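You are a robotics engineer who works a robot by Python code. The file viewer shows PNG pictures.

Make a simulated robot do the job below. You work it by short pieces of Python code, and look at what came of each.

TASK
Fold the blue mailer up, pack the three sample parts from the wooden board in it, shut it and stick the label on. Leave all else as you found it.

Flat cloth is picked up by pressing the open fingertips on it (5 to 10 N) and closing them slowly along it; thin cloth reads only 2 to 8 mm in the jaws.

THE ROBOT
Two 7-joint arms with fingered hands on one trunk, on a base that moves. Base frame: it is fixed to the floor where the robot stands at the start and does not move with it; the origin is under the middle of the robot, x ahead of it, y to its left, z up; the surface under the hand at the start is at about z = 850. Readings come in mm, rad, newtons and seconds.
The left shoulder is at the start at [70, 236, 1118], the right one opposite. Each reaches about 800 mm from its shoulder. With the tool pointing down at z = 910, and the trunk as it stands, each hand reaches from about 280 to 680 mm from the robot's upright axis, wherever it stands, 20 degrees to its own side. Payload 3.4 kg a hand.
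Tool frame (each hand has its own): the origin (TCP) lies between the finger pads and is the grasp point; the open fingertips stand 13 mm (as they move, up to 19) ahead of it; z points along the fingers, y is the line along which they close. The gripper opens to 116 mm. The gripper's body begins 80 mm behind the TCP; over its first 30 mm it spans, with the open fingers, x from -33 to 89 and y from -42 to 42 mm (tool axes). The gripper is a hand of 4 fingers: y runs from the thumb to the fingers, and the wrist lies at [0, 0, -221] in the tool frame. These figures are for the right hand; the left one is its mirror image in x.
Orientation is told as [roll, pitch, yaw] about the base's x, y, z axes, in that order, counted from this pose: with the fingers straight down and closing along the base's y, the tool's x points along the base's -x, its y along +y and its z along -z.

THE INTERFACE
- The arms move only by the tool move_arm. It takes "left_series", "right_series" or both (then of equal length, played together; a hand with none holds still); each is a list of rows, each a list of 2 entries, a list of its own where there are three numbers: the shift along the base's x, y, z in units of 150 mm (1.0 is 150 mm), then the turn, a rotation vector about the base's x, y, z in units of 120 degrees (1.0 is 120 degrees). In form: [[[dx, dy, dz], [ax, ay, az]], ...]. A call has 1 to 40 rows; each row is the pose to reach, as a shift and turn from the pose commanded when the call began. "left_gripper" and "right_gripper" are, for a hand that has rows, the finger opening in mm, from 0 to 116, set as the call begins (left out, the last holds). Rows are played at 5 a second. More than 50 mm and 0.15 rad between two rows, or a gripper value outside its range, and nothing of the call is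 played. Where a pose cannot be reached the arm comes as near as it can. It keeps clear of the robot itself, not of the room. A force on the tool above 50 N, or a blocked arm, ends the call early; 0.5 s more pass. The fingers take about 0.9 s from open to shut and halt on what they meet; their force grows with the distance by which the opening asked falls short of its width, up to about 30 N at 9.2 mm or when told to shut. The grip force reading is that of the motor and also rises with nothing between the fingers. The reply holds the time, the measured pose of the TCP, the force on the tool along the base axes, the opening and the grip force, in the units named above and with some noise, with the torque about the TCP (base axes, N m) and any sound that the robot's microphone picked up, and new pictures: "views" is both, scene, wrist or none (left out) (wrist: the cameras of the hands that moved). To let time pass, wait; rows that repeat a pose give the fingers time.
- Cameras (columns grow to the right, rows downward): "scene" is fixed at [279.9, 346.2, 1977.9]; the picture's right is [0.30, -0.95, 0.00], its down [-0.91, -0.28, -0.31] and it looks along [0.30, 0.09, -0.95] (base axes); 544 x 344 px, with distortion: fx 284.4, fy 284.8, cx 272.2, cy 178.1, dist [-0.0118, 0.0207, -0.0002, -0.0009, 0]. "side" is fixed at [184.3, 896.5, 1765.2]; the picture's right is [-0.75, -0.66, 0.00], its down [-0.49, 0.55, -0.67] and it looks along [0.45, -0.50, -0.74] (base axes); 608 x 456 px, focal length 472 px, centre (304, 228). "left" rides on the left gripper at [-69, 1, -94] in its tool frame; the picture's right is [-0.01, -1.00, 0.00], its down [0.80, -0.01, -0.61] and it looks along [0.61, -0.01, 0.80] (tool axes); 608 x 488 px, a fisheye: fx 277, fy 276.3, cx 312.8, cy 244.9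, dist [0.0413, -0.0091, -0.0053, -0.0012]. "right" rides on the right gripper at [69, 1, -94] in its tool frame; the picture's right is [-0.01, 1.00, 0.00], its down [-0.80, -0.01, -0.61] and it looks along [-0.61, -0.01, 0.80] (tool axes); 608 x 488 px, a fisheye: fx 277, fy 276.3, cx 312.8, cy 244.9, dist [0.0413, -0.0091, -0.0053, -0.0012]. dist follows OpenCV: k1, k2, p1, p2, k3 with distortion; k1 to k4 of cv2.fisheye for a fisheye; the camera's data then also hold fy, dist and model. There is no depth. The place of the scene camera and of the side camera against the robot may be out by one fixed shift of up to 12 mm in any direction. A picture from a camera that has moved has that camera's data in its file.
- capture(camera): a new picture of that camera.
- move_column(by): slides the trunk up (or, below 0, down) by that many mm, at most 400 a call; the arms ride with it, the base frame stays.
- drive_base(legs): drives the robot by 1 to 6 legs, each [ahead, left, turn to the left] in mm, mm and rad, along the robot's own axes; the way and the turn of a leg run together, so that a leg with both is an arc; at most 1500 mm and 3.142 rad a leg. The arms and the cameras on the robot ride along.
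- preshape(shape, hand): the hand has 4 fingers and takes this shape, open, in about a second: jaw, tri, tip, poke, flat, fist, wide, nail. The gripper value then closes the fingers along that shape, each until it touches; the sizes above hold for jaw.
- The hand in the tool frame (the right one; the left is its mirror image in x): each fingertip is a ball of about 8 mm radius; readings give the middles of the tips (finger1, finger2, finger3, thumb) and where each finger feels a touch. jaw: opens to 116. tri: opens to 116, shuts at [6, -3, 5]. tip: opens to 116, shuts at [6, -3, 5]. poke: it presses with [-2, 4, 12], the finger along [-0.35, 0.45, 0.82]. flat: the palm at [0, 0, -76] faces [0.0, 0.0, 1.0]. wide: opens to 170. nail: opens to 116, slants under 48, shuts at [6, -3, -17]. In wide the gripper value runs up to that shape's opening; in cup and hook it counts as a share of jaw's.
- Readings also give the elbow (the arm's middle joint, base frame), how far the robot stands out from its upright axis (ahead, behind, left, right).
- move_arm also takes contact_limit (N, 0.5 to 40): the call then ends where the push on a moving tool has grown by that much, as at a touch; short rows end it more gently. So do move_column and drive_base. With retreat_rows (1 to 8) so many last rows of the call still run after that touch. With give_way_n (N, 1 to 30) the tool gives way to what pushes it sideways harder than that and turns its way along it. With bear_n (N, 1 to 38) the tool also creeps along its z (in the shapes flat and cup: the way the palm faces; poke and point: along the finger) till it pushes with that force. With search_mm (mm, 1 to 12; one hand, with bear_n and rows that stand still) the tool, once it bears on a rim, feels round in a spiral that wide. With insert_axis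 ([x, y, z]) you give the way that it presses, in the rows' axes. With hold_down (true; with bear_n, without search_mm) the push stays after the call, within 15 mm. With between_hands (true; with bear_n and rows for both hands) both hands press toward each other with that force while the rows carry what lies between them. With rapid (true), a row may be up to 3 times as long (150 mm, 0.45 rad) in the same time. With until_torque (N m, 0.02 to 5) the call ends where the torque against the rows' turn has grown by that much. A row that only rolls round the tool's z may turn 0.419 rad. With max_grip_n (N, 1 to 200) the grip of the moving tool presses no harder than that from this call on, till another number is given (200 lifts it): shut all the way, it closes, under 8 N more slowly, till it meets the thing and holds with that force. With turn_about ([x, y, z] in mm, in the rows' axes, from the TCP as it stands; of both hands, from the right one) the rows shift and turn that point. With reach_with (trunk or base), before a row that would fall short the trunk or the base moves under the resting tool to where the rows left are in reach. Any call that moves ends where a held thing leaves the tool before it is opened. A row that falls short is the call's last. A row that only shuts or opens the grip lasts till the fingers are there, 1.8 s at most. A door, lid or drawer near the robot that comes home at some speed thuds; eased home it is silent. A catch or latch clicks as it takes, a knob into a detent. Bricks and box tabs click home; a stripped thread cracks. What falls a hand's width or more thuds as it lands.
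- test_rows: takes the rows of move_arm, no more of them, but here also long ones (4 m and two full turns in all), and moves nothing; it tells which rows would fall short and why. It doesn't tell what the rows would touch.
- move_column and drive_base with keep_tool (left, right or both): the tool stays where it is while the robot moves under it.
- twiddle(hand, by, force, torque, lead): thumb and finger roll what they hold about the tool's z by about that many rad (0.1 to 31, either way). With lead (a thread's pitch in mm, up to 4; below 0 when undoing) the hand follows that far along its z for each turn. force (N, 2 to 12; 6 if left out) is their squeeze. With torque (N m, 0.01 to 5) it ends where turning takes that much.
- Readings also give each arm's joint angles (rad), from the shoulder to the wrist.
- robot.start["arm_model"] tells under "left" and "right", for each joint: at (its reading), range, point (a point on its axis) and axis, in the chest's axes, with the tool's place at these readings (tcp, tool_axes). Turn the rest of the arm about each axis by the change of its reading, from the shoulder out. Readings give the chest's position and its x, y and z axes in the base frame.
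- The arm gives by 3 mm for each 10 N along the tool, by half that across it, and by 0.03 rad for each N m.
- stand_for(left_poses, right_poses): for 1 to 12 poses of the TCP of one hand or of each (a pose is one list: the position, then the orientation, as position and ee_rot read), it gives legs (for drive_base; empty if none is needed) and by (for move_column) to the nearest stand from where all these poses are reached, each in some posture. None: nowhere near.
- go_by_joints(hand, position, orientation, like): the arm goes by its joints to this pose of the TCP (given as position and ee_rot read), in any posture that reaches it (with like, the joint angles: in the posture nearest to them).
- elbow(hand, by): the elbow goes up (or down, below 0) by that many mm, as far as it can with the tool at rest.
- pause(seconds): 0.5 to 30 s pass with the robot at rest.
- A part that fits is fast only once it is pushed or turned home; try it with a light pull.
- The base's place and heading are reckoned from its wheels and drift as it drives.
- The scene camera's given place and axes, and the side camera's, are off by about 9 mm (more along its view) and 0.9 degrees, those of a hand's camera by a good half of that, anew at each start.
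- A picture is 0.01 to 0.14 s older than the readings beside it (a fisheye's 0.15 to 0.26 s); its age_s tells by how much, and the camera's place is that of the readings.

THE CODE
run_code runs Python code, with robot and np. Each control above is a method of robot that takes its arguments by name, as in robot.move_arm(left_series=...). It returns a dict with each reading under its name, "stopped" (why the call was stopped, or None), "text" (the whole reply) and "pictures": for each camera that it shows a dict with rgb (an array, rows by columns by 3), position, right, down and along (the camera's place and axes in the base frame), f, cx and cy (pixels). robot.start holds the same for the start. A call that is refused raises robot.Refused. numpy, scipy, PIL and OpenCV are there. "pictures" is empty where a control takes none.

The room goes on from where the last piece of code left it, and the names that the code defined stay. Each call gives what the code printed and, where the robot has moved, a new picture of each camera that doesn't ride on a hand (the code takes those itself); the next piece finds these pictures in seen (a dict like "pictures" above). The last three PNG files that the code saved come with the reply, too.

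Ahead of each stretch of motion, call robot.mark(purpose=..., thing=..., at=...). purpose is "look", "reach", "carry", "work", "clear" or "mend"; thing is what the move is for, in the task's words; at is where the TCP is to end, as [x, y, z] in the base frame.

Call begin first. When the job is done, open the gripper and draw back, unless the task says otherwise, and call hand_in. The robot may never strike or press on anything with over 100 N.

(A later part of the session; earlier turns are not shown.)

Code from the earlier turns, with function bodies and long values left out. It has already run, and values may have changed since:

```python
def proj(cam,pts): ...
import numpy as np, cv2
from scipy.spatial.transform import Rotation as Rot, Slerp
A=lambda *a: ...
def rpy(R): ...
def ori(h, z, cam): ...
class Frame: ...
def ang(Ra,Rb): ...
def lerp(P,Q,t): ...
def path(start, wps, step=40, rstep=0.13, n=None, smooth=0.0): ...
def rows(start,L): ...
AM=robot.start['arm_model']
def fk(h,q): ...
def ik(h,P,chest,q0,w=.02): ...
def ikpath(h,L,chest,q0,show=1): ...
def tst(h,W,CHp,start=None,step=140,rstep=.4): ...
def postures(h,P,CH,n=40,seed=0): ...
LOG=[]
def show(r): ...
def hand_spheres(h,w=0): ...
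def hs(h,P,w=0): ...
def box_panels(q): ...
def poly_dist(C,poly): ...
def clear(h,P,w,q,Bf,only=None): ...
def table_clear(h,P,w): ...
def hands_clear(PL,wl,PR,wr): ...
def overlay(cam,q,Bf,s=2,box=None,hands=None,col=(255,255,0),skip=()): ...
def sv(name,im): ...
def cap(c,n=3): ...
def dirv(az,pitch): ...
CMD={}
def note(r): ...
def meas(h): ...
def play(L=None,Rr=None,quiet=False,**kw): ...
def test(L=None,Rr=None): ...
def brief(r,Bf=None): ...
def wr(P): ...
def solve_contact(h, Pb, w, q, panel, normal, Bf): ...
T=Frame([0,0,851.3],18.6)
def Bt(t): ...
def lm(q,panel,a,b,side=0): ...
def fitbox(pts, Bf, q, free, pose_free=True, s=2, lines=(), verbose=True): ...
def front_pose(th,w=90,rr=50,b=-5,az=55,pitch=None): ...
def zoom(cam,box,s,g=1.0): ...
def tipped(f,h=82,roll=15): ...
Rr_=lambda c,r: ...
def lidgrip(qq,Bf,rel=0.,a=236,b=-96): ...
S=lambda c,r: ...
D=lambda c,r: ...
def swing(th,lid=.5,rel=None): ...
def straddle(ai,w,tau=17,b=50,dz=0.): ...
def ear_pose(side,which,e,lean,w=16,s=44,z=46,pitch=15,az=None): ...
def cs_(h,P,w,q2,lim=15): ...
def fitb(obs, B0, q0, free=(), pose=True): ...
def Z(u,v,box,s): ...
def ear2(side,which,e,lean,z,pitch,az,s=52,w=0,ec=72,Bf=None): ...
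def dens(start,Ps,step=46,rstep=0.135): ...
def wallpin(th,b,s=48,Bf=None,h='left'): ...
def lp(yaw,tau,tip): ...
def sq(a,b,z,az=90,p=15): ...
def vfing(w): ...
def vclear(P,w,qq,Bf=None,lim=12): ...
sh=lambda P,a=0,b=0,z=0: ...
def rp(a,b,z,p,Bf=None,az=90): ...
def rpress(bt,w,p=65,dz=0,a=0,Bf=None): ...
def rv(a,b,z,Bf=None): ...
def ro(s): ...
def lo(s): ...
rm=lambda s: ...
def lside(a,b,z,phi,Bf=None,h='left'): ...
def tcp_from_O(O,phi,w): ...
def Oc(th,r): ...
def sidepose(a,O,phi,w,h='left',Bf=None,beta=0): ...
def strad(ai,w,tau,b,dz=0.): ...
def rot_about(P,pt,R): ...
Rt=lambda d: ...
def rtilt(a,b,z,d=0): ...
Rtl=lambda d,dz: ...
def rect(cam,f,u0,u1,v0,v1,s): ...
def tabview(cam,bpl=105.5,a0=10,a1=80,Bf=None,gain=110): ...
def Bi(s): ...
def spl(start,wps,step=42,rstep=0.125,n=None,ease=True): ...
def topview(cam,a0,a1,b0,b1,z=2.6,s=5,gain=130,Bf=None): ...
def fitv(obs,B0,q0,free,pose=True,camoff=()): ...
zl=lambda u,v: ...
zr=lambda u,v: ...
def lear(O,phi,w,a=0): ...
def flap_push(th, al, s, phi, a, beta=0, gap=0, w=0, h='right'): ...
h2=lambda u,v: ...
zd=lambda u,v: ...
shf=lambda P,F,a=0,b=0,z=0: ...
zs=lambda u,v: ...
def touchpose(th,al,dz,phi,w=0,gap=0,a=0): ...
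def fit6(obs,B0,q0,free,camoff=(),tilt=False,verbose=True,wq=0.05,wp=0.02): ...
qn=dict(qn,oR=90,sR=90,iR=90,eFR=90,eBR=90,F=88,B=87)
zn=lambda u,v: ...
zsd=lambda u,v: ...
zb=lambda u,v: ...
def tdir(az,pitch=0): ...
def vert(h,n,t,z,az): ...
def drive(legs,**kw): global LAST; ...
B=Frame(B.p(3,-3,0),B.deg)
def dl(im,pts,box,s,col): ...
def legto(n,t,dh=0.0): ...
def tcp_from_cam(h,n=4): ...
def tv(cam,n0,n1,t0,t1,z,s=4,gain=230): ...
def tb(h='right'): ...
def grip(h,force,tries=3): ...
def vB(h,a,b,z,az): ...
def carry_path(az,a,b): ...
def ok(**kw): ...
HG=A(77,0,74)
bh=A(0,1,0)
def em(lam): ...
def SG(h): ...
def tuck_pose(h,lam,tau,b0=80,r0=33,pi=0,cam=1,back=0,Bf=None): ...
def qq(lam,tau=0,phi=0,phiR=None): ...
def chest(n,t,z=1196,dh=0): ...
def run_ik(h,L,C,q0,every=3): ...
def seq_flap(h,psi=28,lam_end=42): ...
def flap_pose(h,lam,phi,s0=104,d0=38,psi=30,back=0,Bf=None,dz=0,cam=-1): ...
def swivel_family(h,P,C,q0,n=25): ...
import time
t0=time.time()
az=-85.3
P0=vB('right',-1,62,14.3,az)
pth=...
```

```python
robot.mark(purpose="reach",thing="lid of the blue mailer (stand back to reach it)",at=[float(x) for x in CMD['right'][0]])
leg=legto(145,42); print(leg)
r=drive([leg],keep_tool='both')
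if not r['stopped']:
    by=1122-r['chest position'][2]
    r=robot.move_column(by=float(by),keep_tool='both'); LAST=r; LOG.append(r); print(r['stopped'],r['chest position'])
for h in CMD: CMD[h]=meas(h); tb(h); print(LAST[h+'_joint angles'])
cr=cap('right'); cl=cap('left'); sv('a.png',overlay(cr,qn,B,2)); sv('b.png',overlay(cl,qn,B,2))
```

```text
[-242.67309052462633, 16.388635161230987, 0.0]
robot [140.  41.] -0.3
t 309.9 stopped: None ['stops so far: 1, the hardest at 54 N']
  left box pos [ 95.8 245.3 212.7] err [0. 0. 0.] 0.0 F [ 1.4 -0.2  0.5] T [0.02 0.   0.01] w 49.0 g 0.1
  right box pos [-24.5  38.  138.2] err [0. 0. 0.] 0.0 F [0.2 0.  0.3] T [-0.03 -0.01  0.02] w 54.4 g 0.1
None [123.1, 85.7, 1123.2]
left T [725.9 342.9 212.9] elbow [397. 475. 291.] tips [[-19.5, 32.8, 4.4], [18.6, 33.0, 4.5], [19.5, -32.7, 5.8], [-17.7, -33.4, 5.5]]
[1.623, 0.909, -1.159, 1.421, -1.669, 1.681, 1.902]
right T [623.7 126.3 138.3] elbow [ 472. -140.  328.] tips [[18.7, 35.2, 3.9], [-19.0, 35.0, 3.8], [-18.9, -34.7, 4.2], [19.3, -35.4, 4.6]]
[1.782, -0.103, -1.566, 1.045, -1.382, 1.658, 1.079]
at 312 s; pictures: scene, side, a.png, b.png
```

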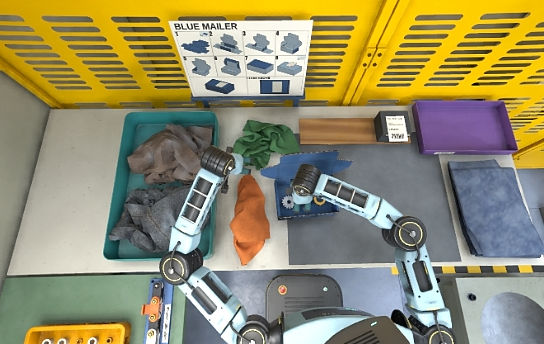

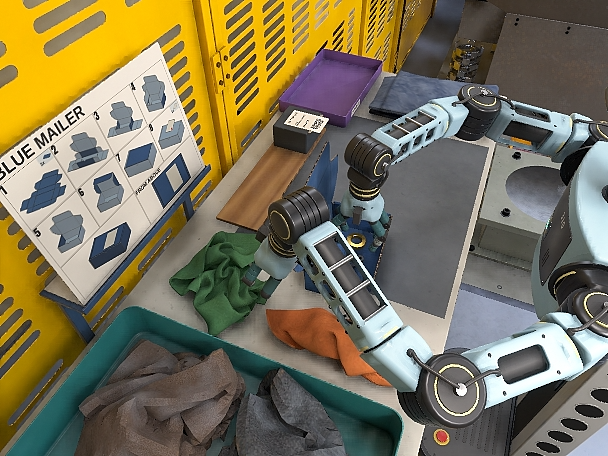

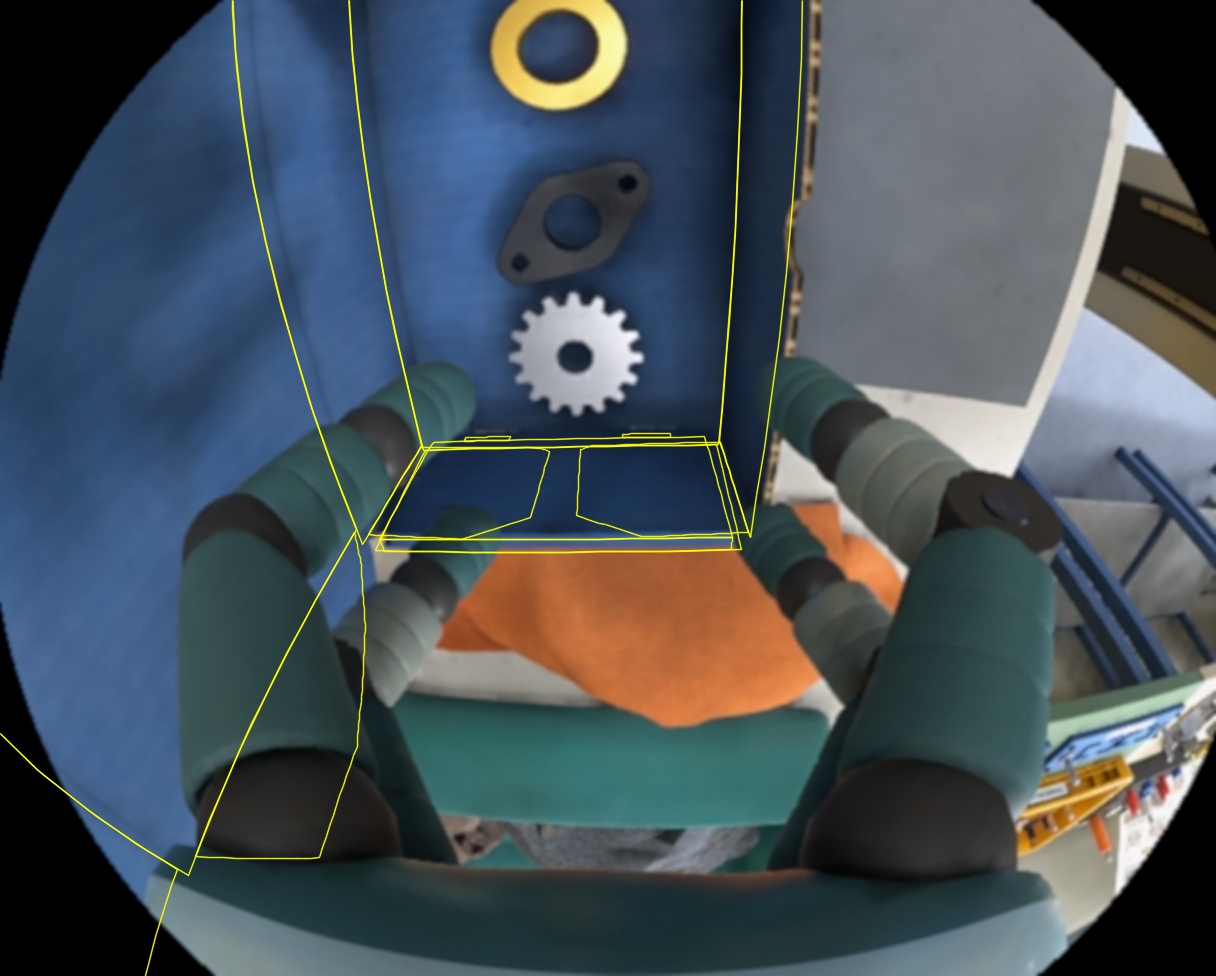

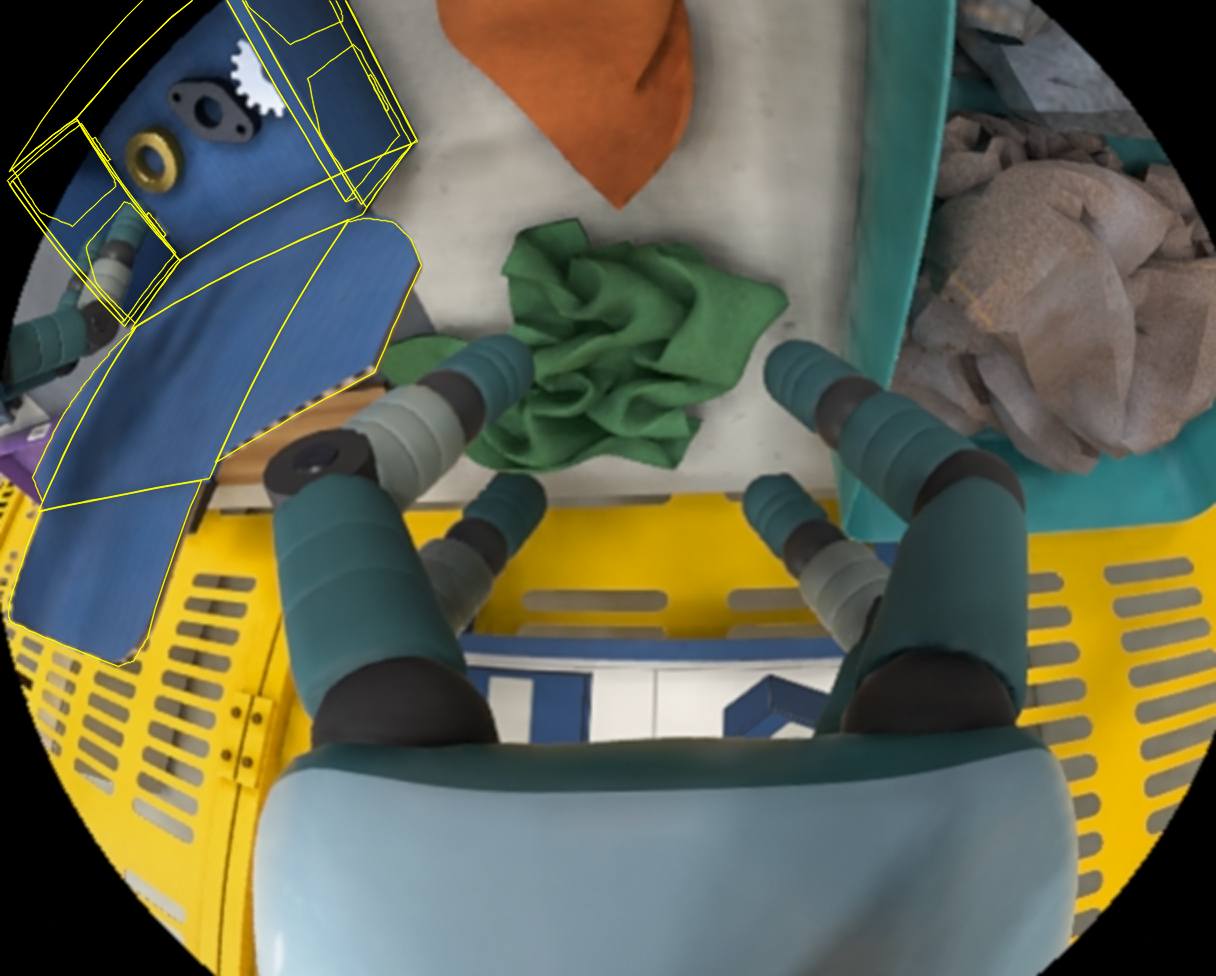

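```python
def inward(h,a,b,z,pitch,cam=-1,Bf=None):
    sg=SG(h); p=np.radians(pitch); zz=A(0,-sg*np.cos(p),-np.sin(p))
    return (Bf or B).P(A(a,b,z),ori(h,zz,cam*A(0,-sg*np.sin(p),np.cos(p))))
Bq=Frame(B.p(-2,0,0),B.deg)
Pr=tuck_pose('right',93,0,cam=-1,pi=18,back=50,Bf=Bq)
Rp=spl(CMD['right'],[inward('right',-15,-50,175,72),inward('right',25,-128,240,42),Pr],step=42,rstep=0.125)
Pl=inward('left',72,222,232,64)
Lp=spl(CMD['left'],[Pl],n=len(Rp))
print(len(Rp),[ (i,cs_('right',P,30,qn,22)) for i,P in enumerate(Rp) if cs_('right',P,30,qn,22)])
print([ (i,cs_('left',P,30,qn,25)) for i,P in enumerate(Lp) if cs_('left',P,30,qn,25)])
print(max(np.linalg.norm(Rot.from_matrix(b[1]@a[1].T).as_rotvec()) for a,b in zip([CMD['left']]+Lp[:-1],Lp)))
ok(L=Lp,Rr=Rp)
full=Rp+[tuck_pose('right',93,0,cam=-1,pi=18,Bf=Bq)]+[tuck_pose('right',93,t,cam=-1,pi=18,Bf=Bq) for t in (25,50,72)]+[tuck_pose('right',93,72,cam=-1,pi=18,back=40,Bf=Bq),flap_pose('right',93,0,back=40,psi=28),flap_pose('right',93,0,psi=28)]+[flap_pose('right',93,f,psi=28) for f in (30,60,95)]+[flap_pose('right',l,95,psi=28) for l in (80,68,55,48)]
ok(Rr=full)
```

```text
12 [(8, {'tuck': (20.1, 7)}), (9, {'tuck': (14.5, 7)}), (10, {'tuck': (16.9, 7)}), (11, {'tuck': (21.0, 7)})]
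[]
0.11929720446504691
12 rows: every row is in reach
26 rows: every row is in reach
at 312 s; pictures: scene, side
```

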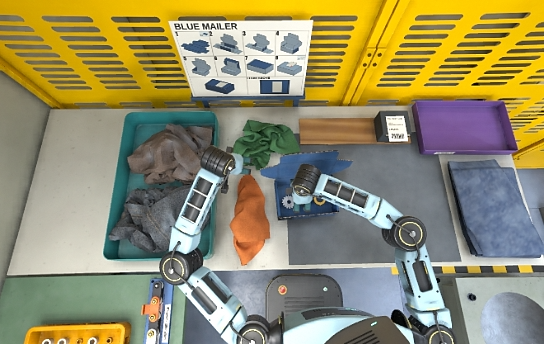

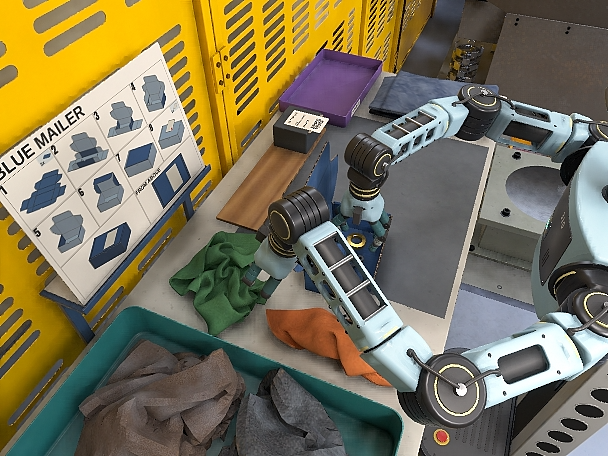

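```python
Rp=spl(CMD['right'],[inward('right',-15,-55,175,72),inward('right',22,-136,240,42),Pr],step=42,rstep=0.125)
Lp=spl(CMD['left'],[Pl],n=len(Rp))
robot.mark(purpose="reach",thing="tuck flap of the mailer's lid",at=[float(x) for x in tuck_pose('right',93,0,cam=-1,pi=18,Bf=Bq)[0]])
r=play(L=Lp,Rr=Rp,left_gripper=26,right_gripper=26)
cr=cap('right'); cl=cap('left'); sv('a.png',overlay(cr,qn,B,2)); sv('b.png',overlay(cl,qn,B,2))
```

```text
t 315.4 stopped: None ["left joints allow a turn about the tool's z of: [3.491, -2.443]", "right joints allow a turn about the tool's z of: [2.793, -3.316]", 'stops so far: 1, the hardest at 54 N']
  left box pos [ 71.2 221.1 232.8] err [-0.8 -0.9  0.8] 0.003 F [-0.2 -0.5  0. ] T [-0.02  0.02 -0.01] w 25.4 g 0.2
  right box pos [  83.4 -127.7  258.3] err [-1.4 -0.2 -3.1] 0.006 F [-0.6  1.1 -0.7] T [-0.01  0.    0.03] w 25.7 g 0.0
at 315 s; pictures: scene, side, a.png, b.png
```

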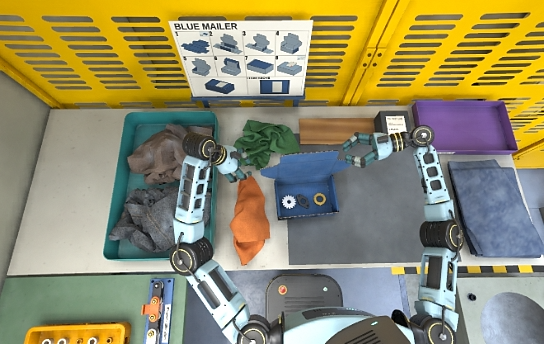

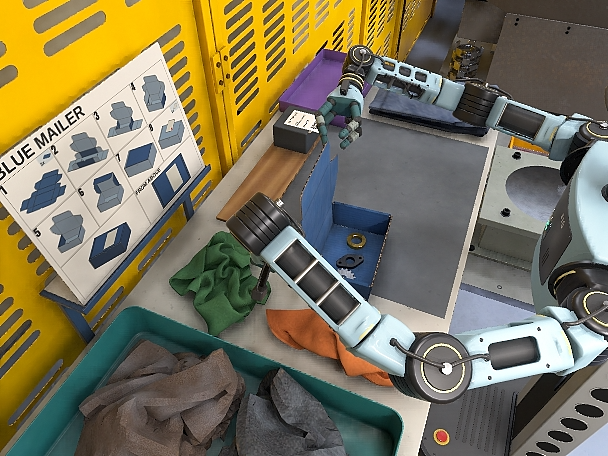

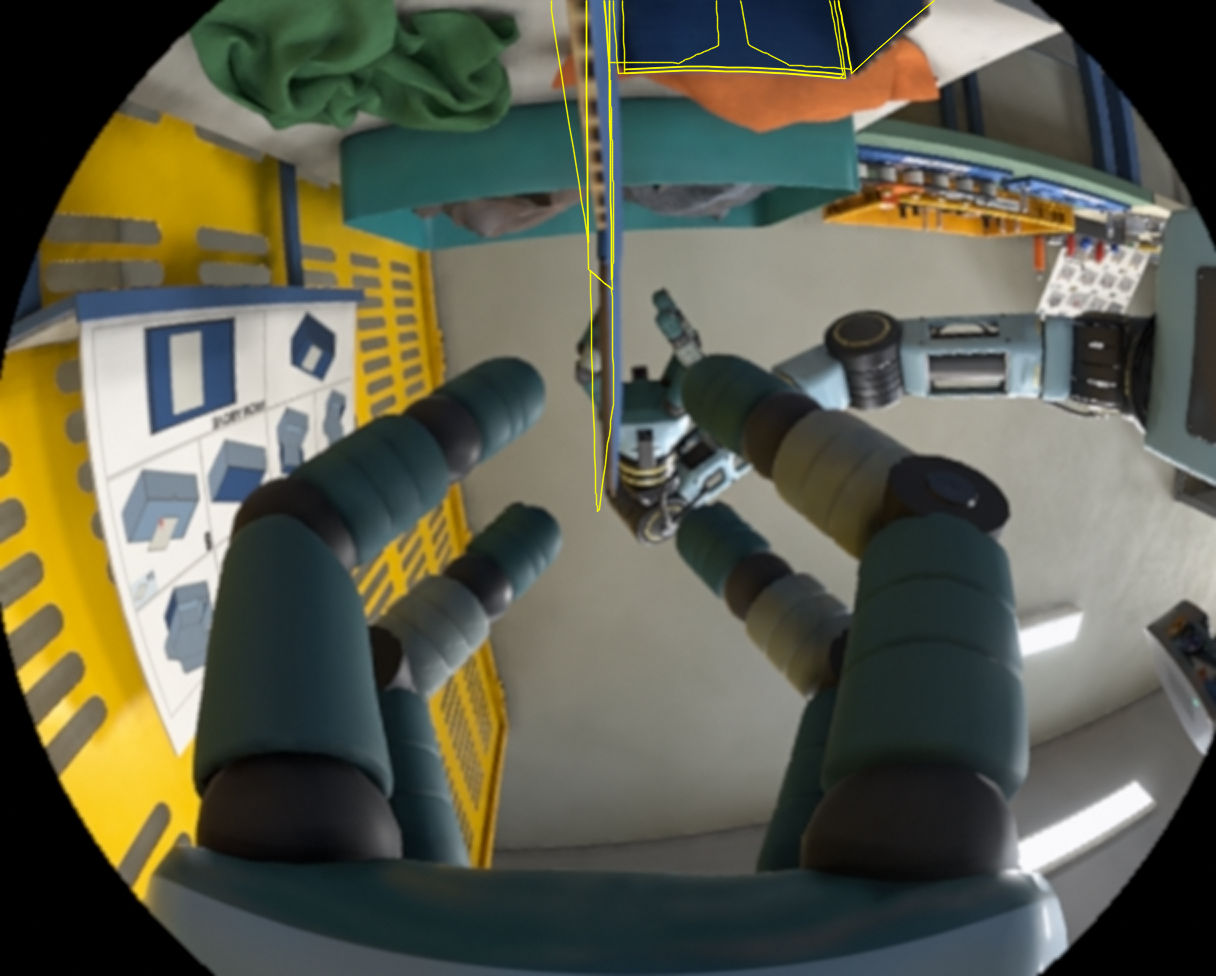

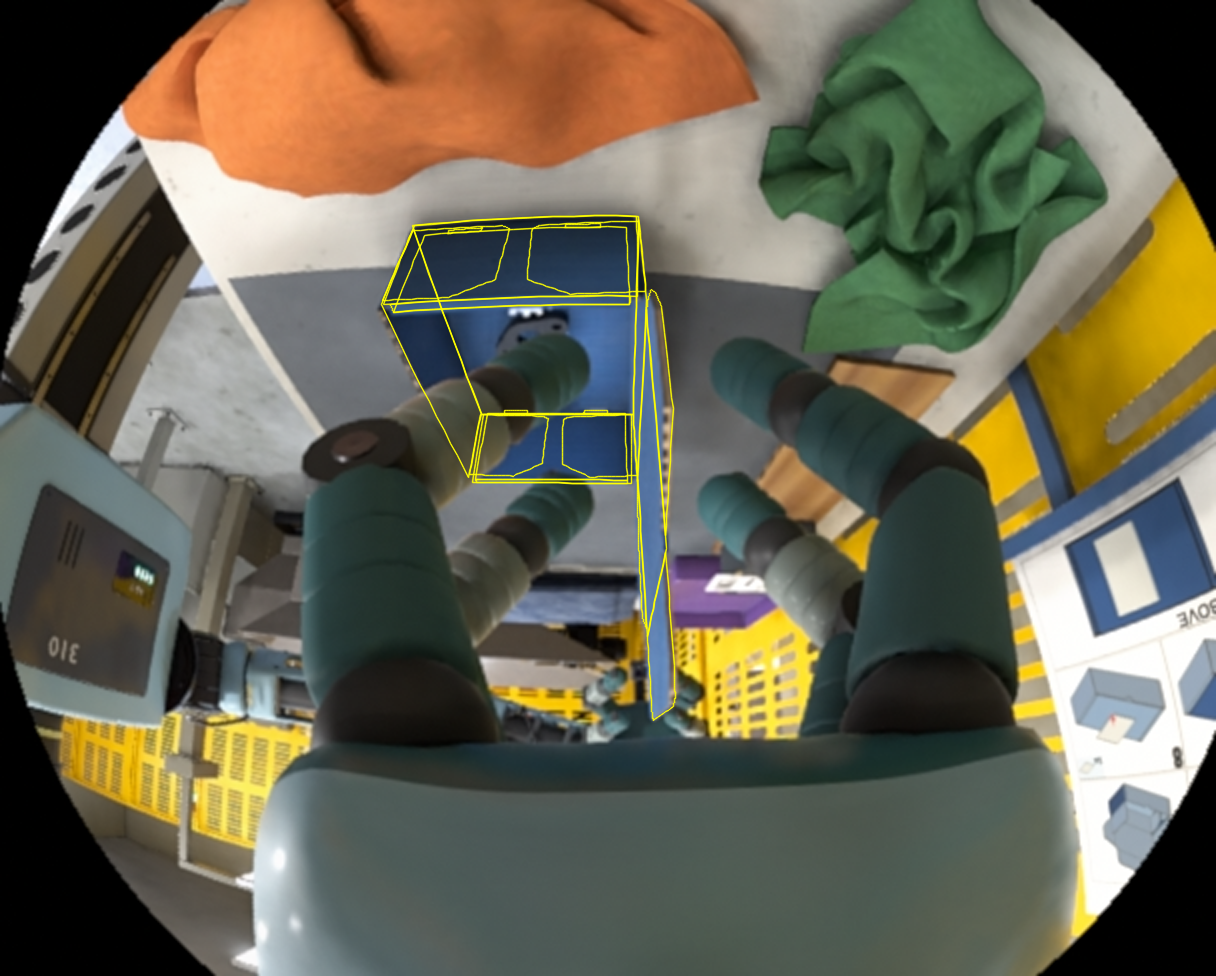

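```python
im=zoom(cr,(250,0,370,290),5,0.8); im2=overlay(cr,qn,Bq,5,box=(250,0,370,290))
sv('a.png',np.hstack([im,im2]))
bp=box_panels(qn)
for k,i in [('tuck',0),('tuck',1),('tuck',2),('tuck',3),('dR',5),('dR',6),('tuck',7),('tuck',4)]:
    print(k,i,bp[k][i].round(0),((np.array(proj(cr,Bq.p(*bp[k][i])[None])).ravel()-[250,0])*5).round(0))
```

```text
tuck 0 [ 84. -97. 213.] [244. 672.]
tuck 1 [ 87. -97. 268.] [ 256. 1223.]
tuck 2 [ 88. -92. 276.] [ 260. 1275.]
tuck 3 [ 88. -82. 279.] [ 264. 1268.]
dR 5 [  83. -166.  184.] [167.  19.]
dR 6 [  84. -102.  207.] [241. 602.]
tuck 7 [ 84.  97. 213.] [286. 720.]
tuck 4 [ 88.  82. 279.] [ 289. 1008.]
at 315 s; pictures: a.png
```

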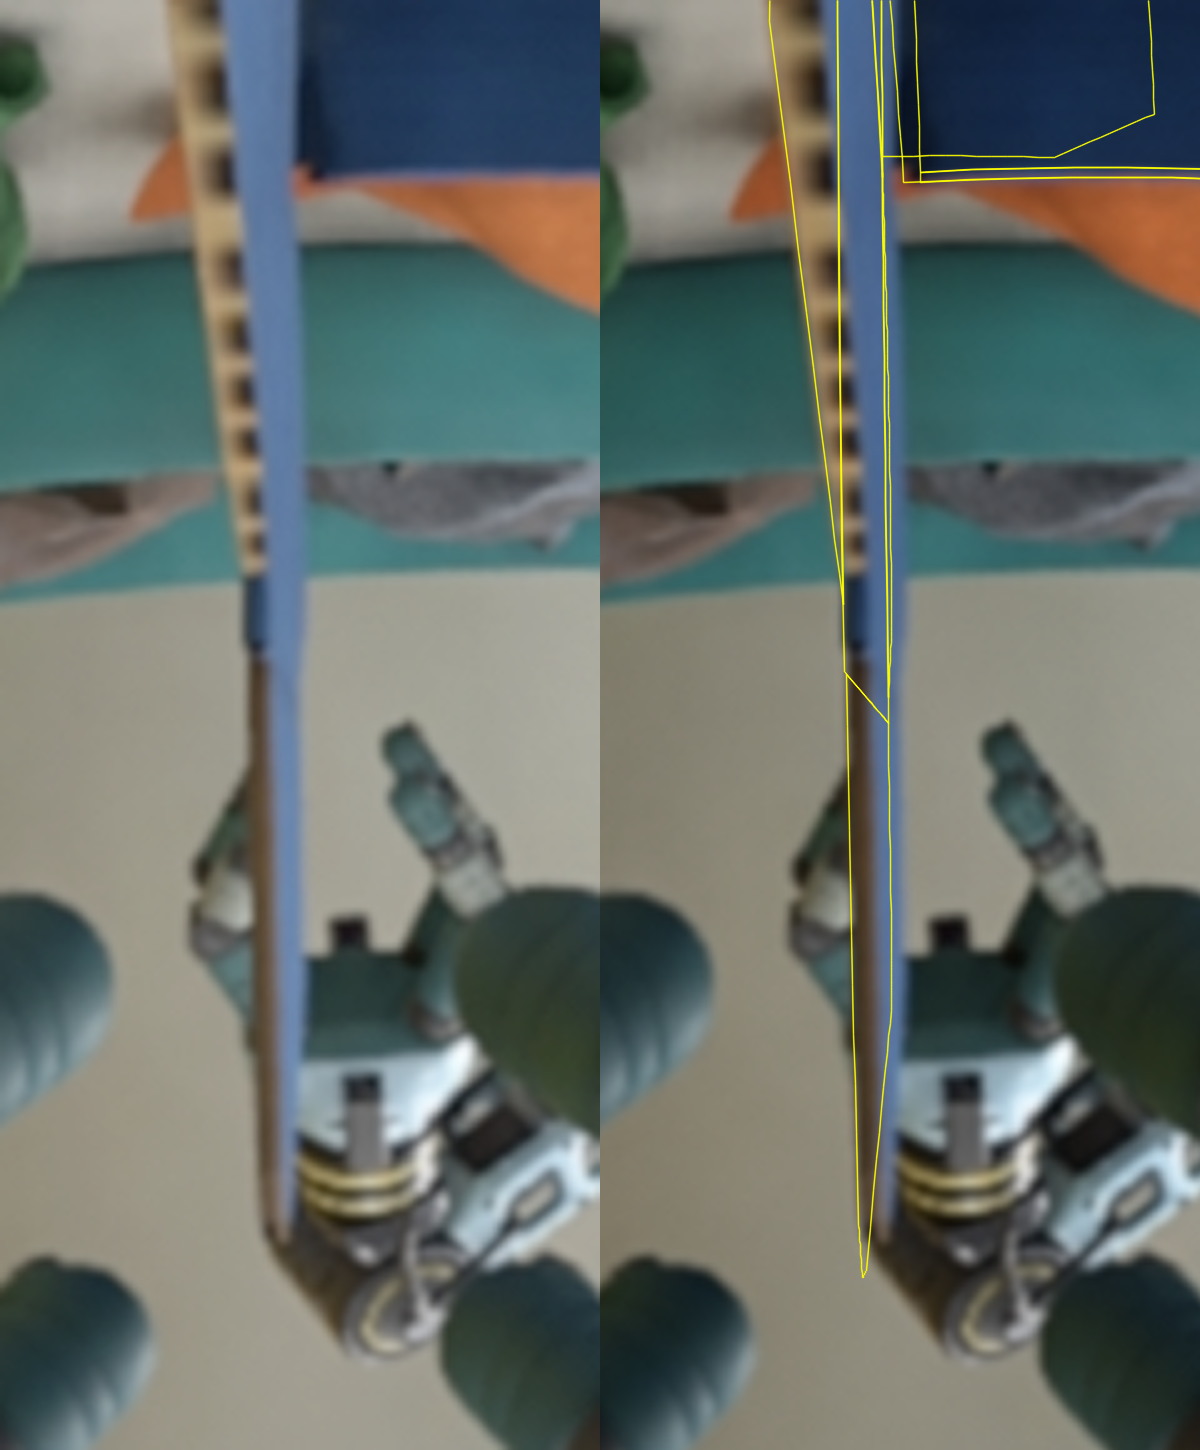

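```python
Bq=Frame(B.p(-1,0,0),B.deg)
TP=lambda tau,back=0: sh(tuck_pose('right',93,tau,cam=-1,pi=18,r0=35,back=back,Bf=Bq),z=0.5)
robot.mark(purpose="reach",thing="tuck flap of the mailer's lid",at=[float(x) for x in TP(0)[0]])
r=play(Rr=[TP(0,30),TP(0,8),TP(0)],right_gripper=20)
print(r.get('right_touch'))
if not r['stopped'] and np.linalg.norm(r['right_contact_force'])<3:
    r=grip('right',11)
    print(r.get('right_touch'),r['right_contact_force'])
cl=cap('left'); sv('b.png',overlay(cl,qn,B,3,box=(170,80,420,400)))
```

```text
t 316.7 stopped: None ["right joints allow a turn about the tool's z of: [2.793, -3.491]", 'stops so far: 1, the hardest at 54 N']
  left box pos [ 71.1 221.3 232.9] err [-0.9 -0.7  0.9] 0.003 F [0.1 0.1 0.2] T [ 0.01 -0.    0.  ] w 25.4 g 0.1
  right box pos [ 83.2 -80.3 247.7] err [-1.9 -0.3 -0.8] 0.006 F [-1.2 -1.1 -0.4] T [0.03 0.03 0.04] w 20.4 g 0.1
None
t 318.7 stopped: None ['left_mean force: [0.11, -0.09, 0.09]', 'right_mean force: [-0.06, 0.37, 0.17]', 'right_touch: [[18.1, 0.8, 4.1], [-19.5, 0.5, 4.4], [-17.5, -2.1, 4.2], [18.6, -1.1, 3.0]]', "right joints allow a turn about the tool's z of: [2.793, -3.491]", 'stops so far: 1, the hardest at 54 N']
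  left box pos [ 71.3 221.5 232.8] err [-0.7 -0.5  0.8] 0.003 F [-0.4 -0.5  0.8] T [ 0.03 -0.   -0.03] w 25.4 g 0.0
  right box pos [ 83.2 -80.4 247.5] err [-1.9 -0.4 -1. ] 0.006 F [-0.1  1.5 -0.1] T [0.02 0.05 0.03] w 2.4 g 10.6
right T [740.4  17.4 247.5] elbow [ 472. -273.  252.] tips [[19.2, 5.2, 3.5], [-18.2, 7.7, 4.1], [-19.5, -7.2, 4.2], [18.1, -7.4, 3.0]]
[[18.1, 0.8, 4.1], [-19.5, 0.5, 4.4], [-17.5, -2.1, 4.2], [18.6, -1.1, 3.0]] [-0.7, 1.3, -0.1]
at 319 s; pictures: scene, side, b.png
```

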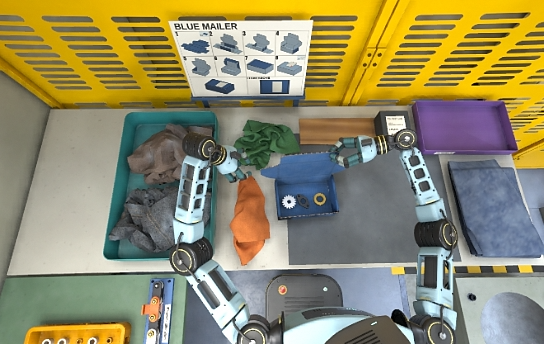

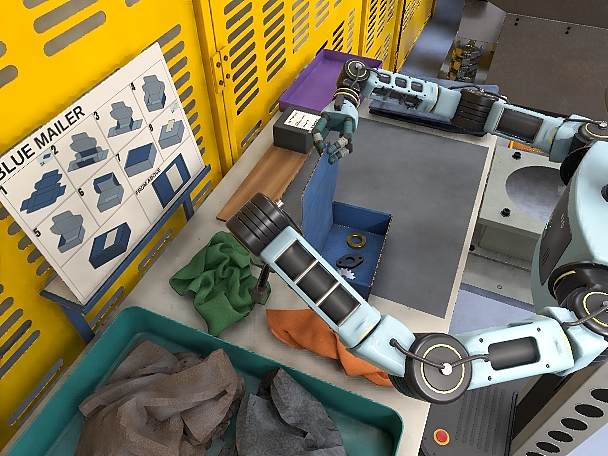

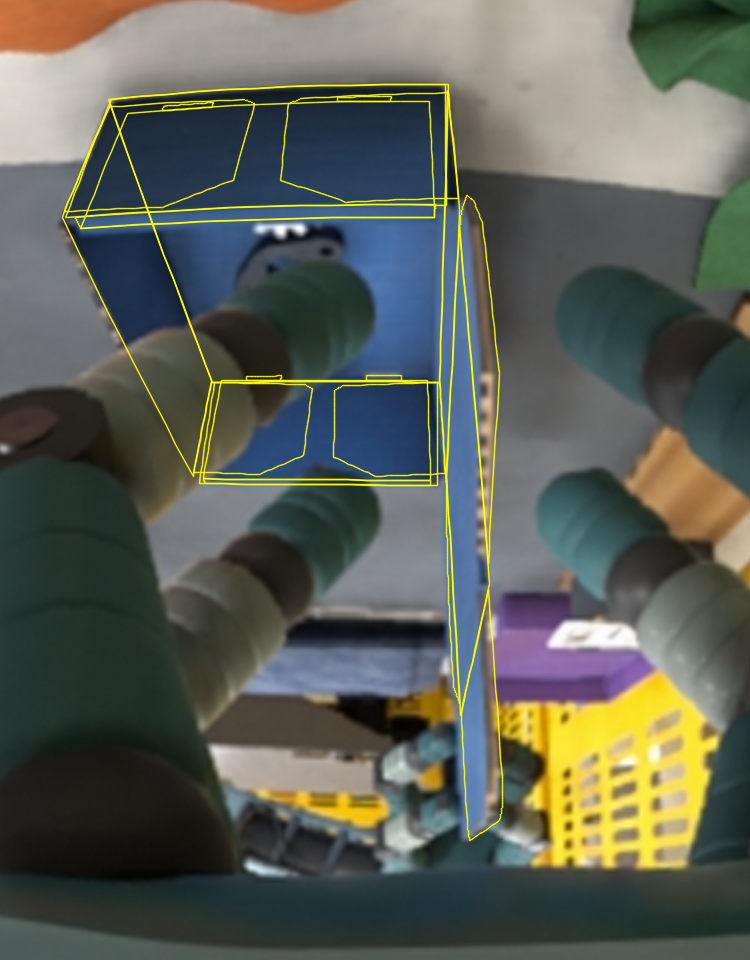

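```python
taus=[5,12,19.5,27,34.5,42,49.5,57,63.5,69,72]
Rp=[sh(TP(t),z=1.5*np.sin(np.radians(t))) for t in taus]
robot.mark(purpose="work",thing="fold the tuck flap",at=[float(x) for x in Rp[-1][0]])
r=play(Rr=Rp)
print(r.get('right_touch'),r['right_fingertips'])
cl=cap('left'); sv('b.png',overlay(cl,qq(93,70),B,3,box=(170,80,420,400)))
```

```text
t 321.3 stopped: None ['right_touch: [[18.6, 1.3, 4.7], [-18.0, -1.0, 4.0], [-18.5, -4.7, 4.0], [17.4, -0.6, 2.5]]', "right joints allow a turn about the tool's z of: [4.712, -2.443]", 'stops so far: 1, the hardest at 54 N']
  left box pos [ 71.  219.5 233.7] err [-1.  -2.5  1.7] 0.003 F [-0.1  0.1  0. ] T [-0.01 -0.02  0.03] w 25.4 g 0.0
  right box pos [ 48.3 -81.8 226.6] err [-2.3 -1.8 -0.9] 0.006 F [0.1 1.7 2.4] T [0.11 0.19 0.05] w 1.9 g 11.0
[[18.6, 1.3, 4.7], [-18.0, -1.0, 4.0], [-18.5, -4.7, 4.0], [17.4, -0.6, 2.5]] [[19.6, 7.5, 4.0], [-18.7, 3.2, 3.5], [-19.9, -8.9, 5.4], [19.3, -7.7, 3.1]]
at 321 s; pictures: scene, side, b.png
```

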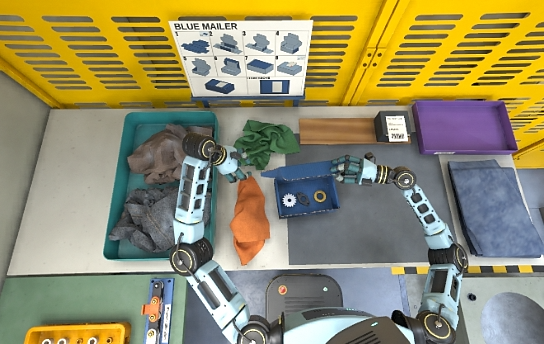

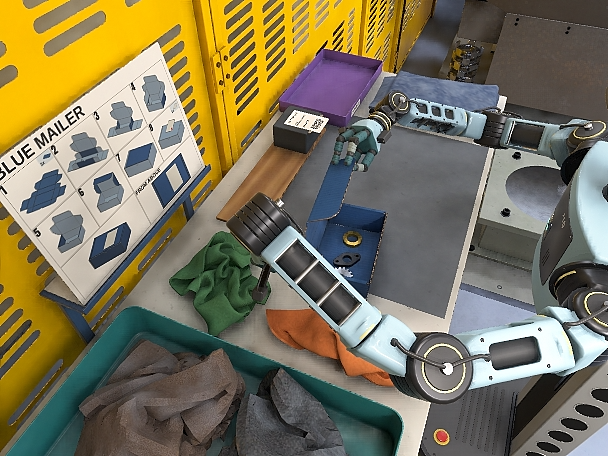

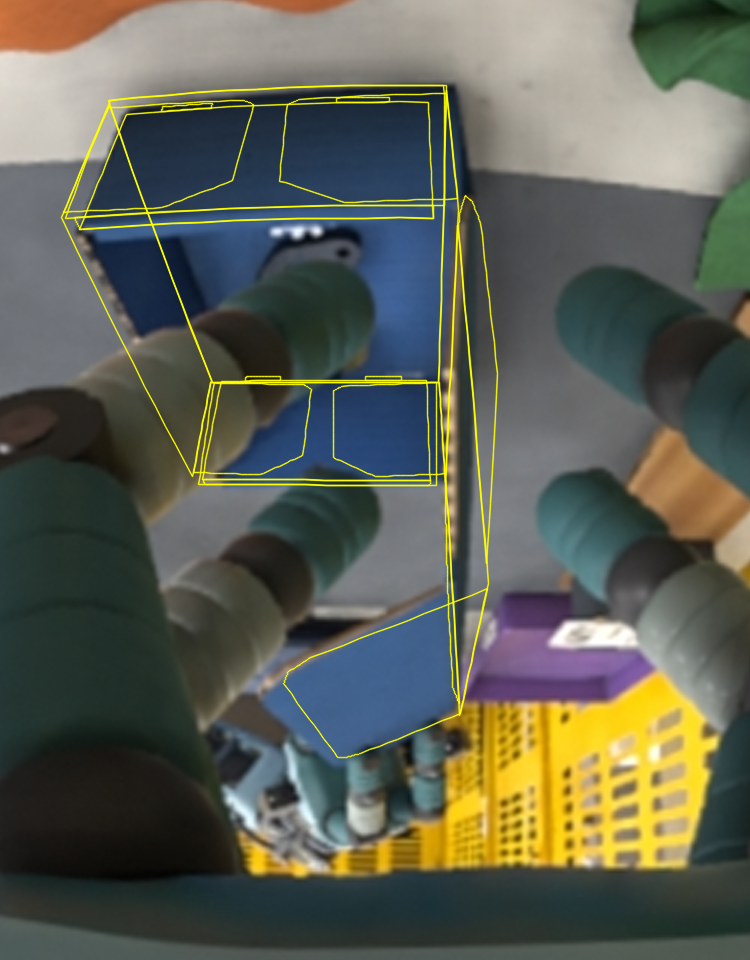

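```python
cs=cap('scene'); cd=cap('side')
sv('a.png',zoom(cl,(170,80,420,400),4,0.7)); sv('b.png',zoom(cs,(250,145,370,230),9,0.7)); sv('c.png',zoom(cd,(280,140,410,310),7,0.7))
print(r['right_torque'], r['right_contact_force'])
```

```text
[0.03, 0.22, 0.05] [-0.6, 1.6, 2.4]
at 321 s; pictures: a.png, b.png, c.png
```

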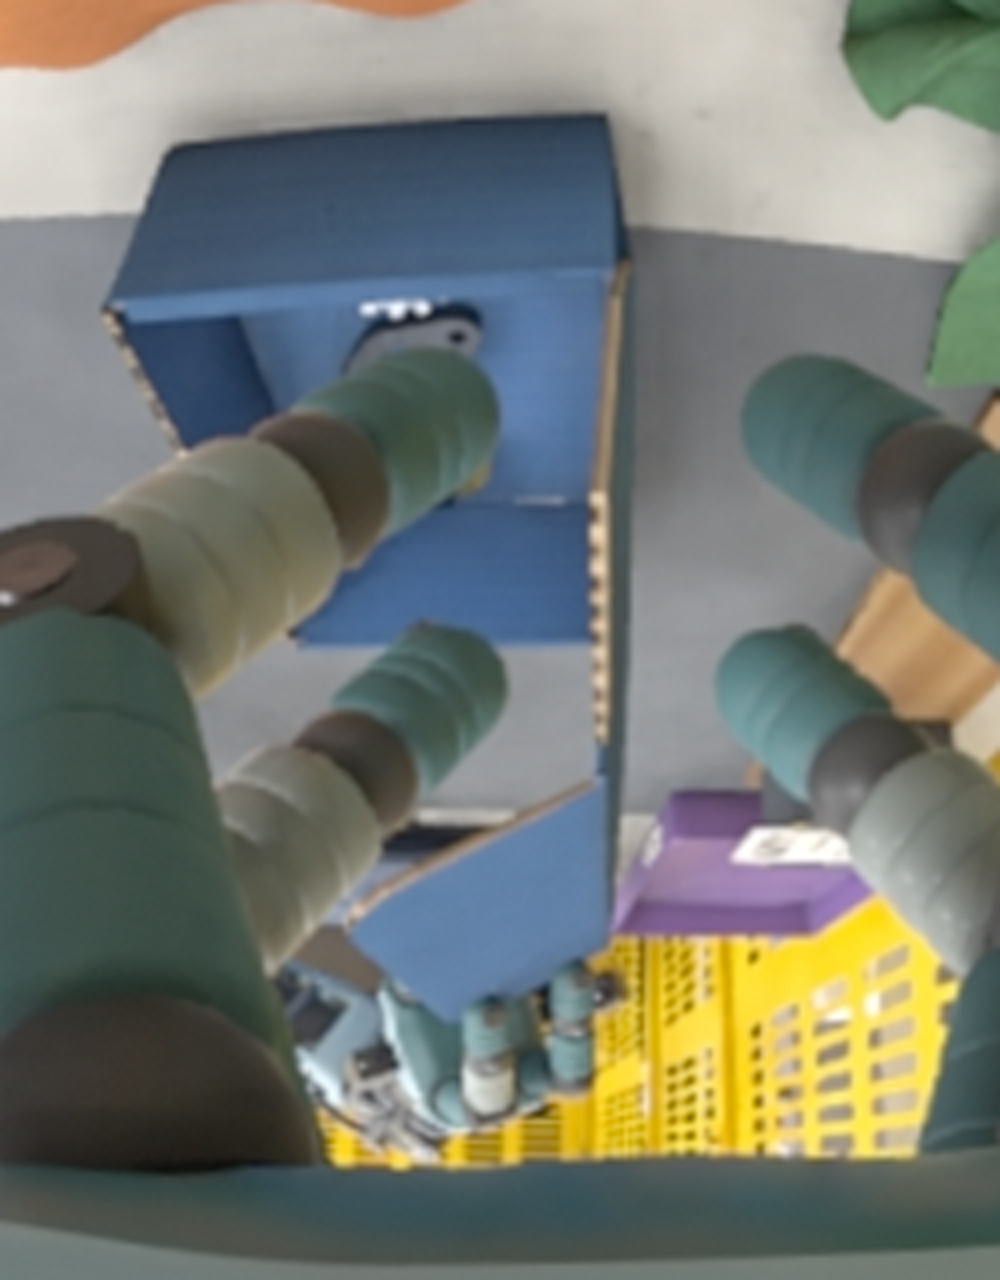

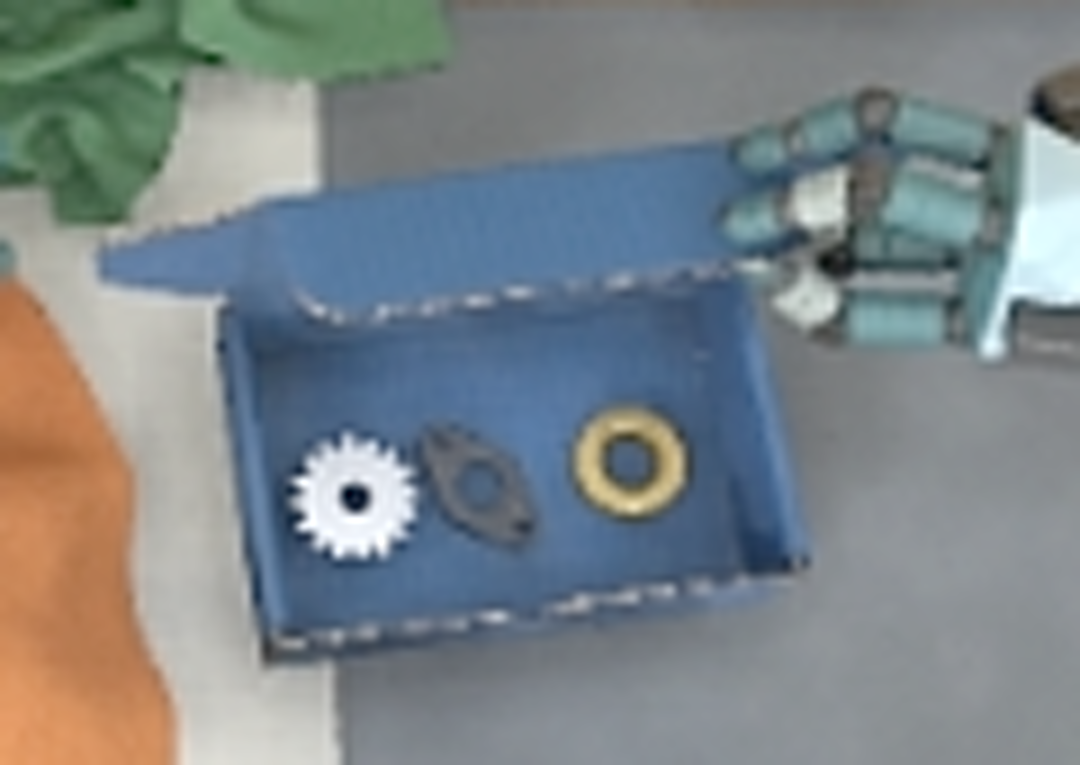

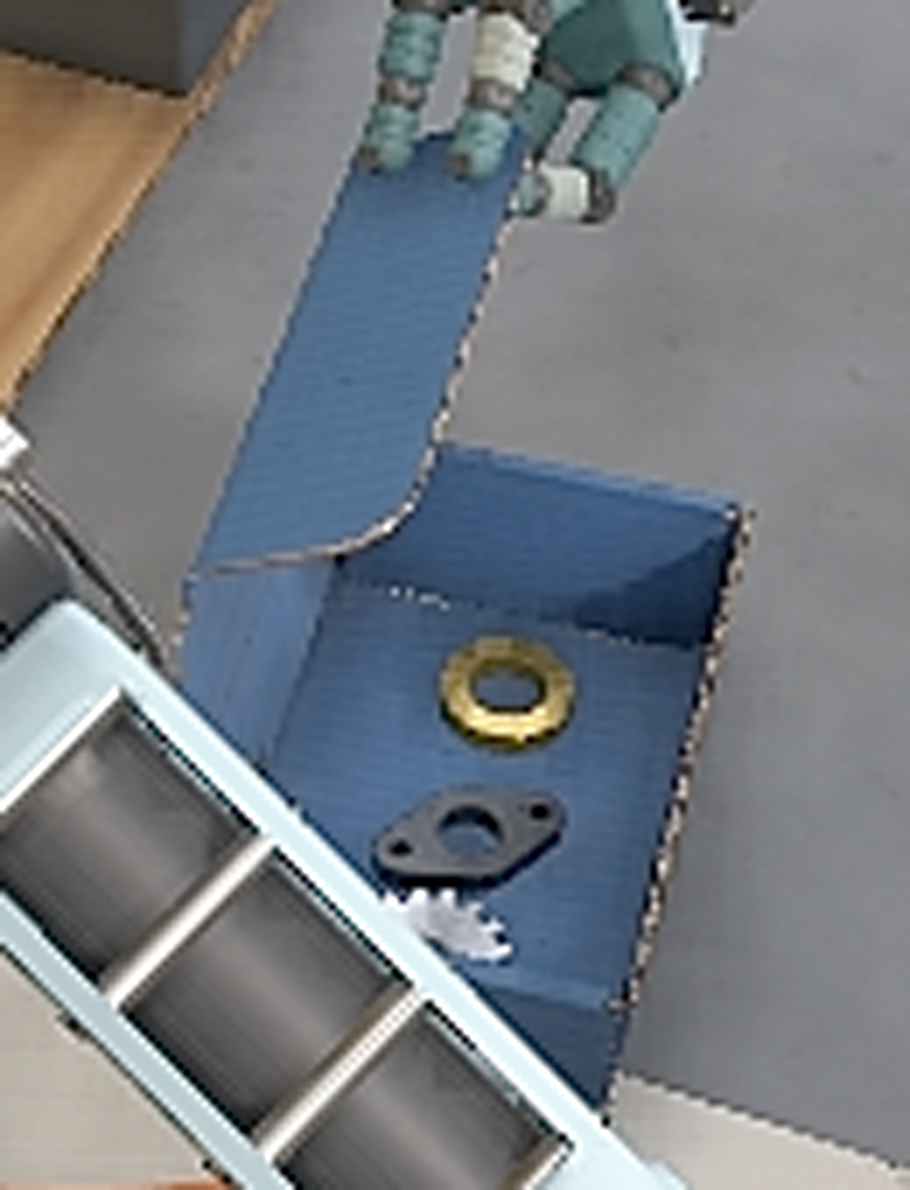

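```python
def Zp(x0,y0,s): return lambda x,y: np.array([x0+(x+0.5)/s-0.5,y0+(y+0.5)/s-0.5])
zl=Zp(170,80,4); zs=Zp(250,145,9); zd=Zp(280,140,7)
obs=[(cl,None,(73.2,114.7,0),zl(607,114),1),(cl,None,(-73.2,114.7,0),zl(170,148),.7),(cl,'F',2,zl(110,313),1),(cl,'dL',5,zl(597,495),1),(cl,'dL',6,zl(602,742),1),(cl,'tuck',7,zl(597,781),1),(cl,'tuck',0,zl(606,945),.6),(cl,'tuck',5,zl(350,922),.6),(cl,'tuck',2,zl(440,1020),.4),(cl,None,(-68,-114.7,76),zl(298,645),.6),
(cs,'dL',5,zs(100,255),1),(cs,'F',2,zs(272,648),1),(cs,'F',3,zs(803,565),1),(cs,'tuck',7,zs(272,203),.6),(cs,'tuck',4,zs(335,320),.6),
(cd,'tuck',7,zd(195,575),1),(cd,'F',3,zd(745,515),1),(cd,'F',2,zd(628,1003),1),(cd,'tuck',4,zd(412,500),.5)]
B4,q4=fit6(obs,B,qq(93,70),['lid','tuck'],camoff=[cs,cd],tilt=True)
```

```text
T [660.3  84.2   0. ] yaw 7.2 d [ 8.9 -7.2  2.4] dz,rx,ry [-2.2 -0.   0.4] {'lid': 7.4, 'tuck': 56.5} off [-1.9  1.  -0.7 -0.4 -0.9  0.2] 
err [0.1 1.  1.1 0.8 1.4 0.7 0.3 0.8 2.  2.2 1.1 1.1 0.7 0.1 0.7 0.  0.3 0.5 0.5]
at 321 s; pictures: none, as the robot has not moved
```

```python
Cc=B4.p(*(HG+139.2*em(85.6)[0]+A(0,0,-0.5))); ax=B4.R@A(0,-1,0)
Rp=[rot_about(CMD['right'],Cc,Rot.from_rotvec(ax*np.radians(d)).as_matrix()) for d in (6,12,17)]
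print([B.inv(P[0]).round(1) for P in [CMD['right']]+Rp], cs_('right',Rp[-1],2,qq(85.6,73),8))
r=play(Rr=Rp)
cl=cap('left'); sv('a.png',zoom(cl,(170,80,420,400),4,0.7)); sv('b.png',overlay(cl,qq(85.6,72),Frame(B4.o+A(0,0,-2.2),B4.deg),4,box=(170,80,420,400)))
```

```text
[array([ 50.6, -80. , 227.5]), array([ 49.2, -80.1, 224.5]), array([ 48.1, -80.1, 221.4]), array([ 47.4, -80.1, 218.7])] {'lid': (-9.0, 7), 'tuck': (-4.9, 6), 'dR': (-2.9, 5)}
t 322.4 stopped: None ['right_touch: [[19.2, 2.8, 5.4], [-18.1, -1.6, 3.9], [-19.5, -4.3, 4.1], [17.7, -1.0, 3.0]]', "right joints allow a turn about the tool's z of: [5.236, -2.094]", 'stops so far: 1, the hardest at 54 N']
  left box pos [ 71.2 219.7 233.7] err [-0.8 -2.3  1.7] 0.003 F [ 0.9 -0.5  0.3] T [-0.01 -0.03  0.  ] w 25.4 g 0.0
  right box pos [ 45.5 -81.4 216.5] err [-1.9 -1.3 -2.2] 0.006 F [-1.3  1.5  1.1] T [0.1  0.18 0.09] w 1.9 g 10.5
at 322 s; pictures: scene, side, a.png, b.png
```

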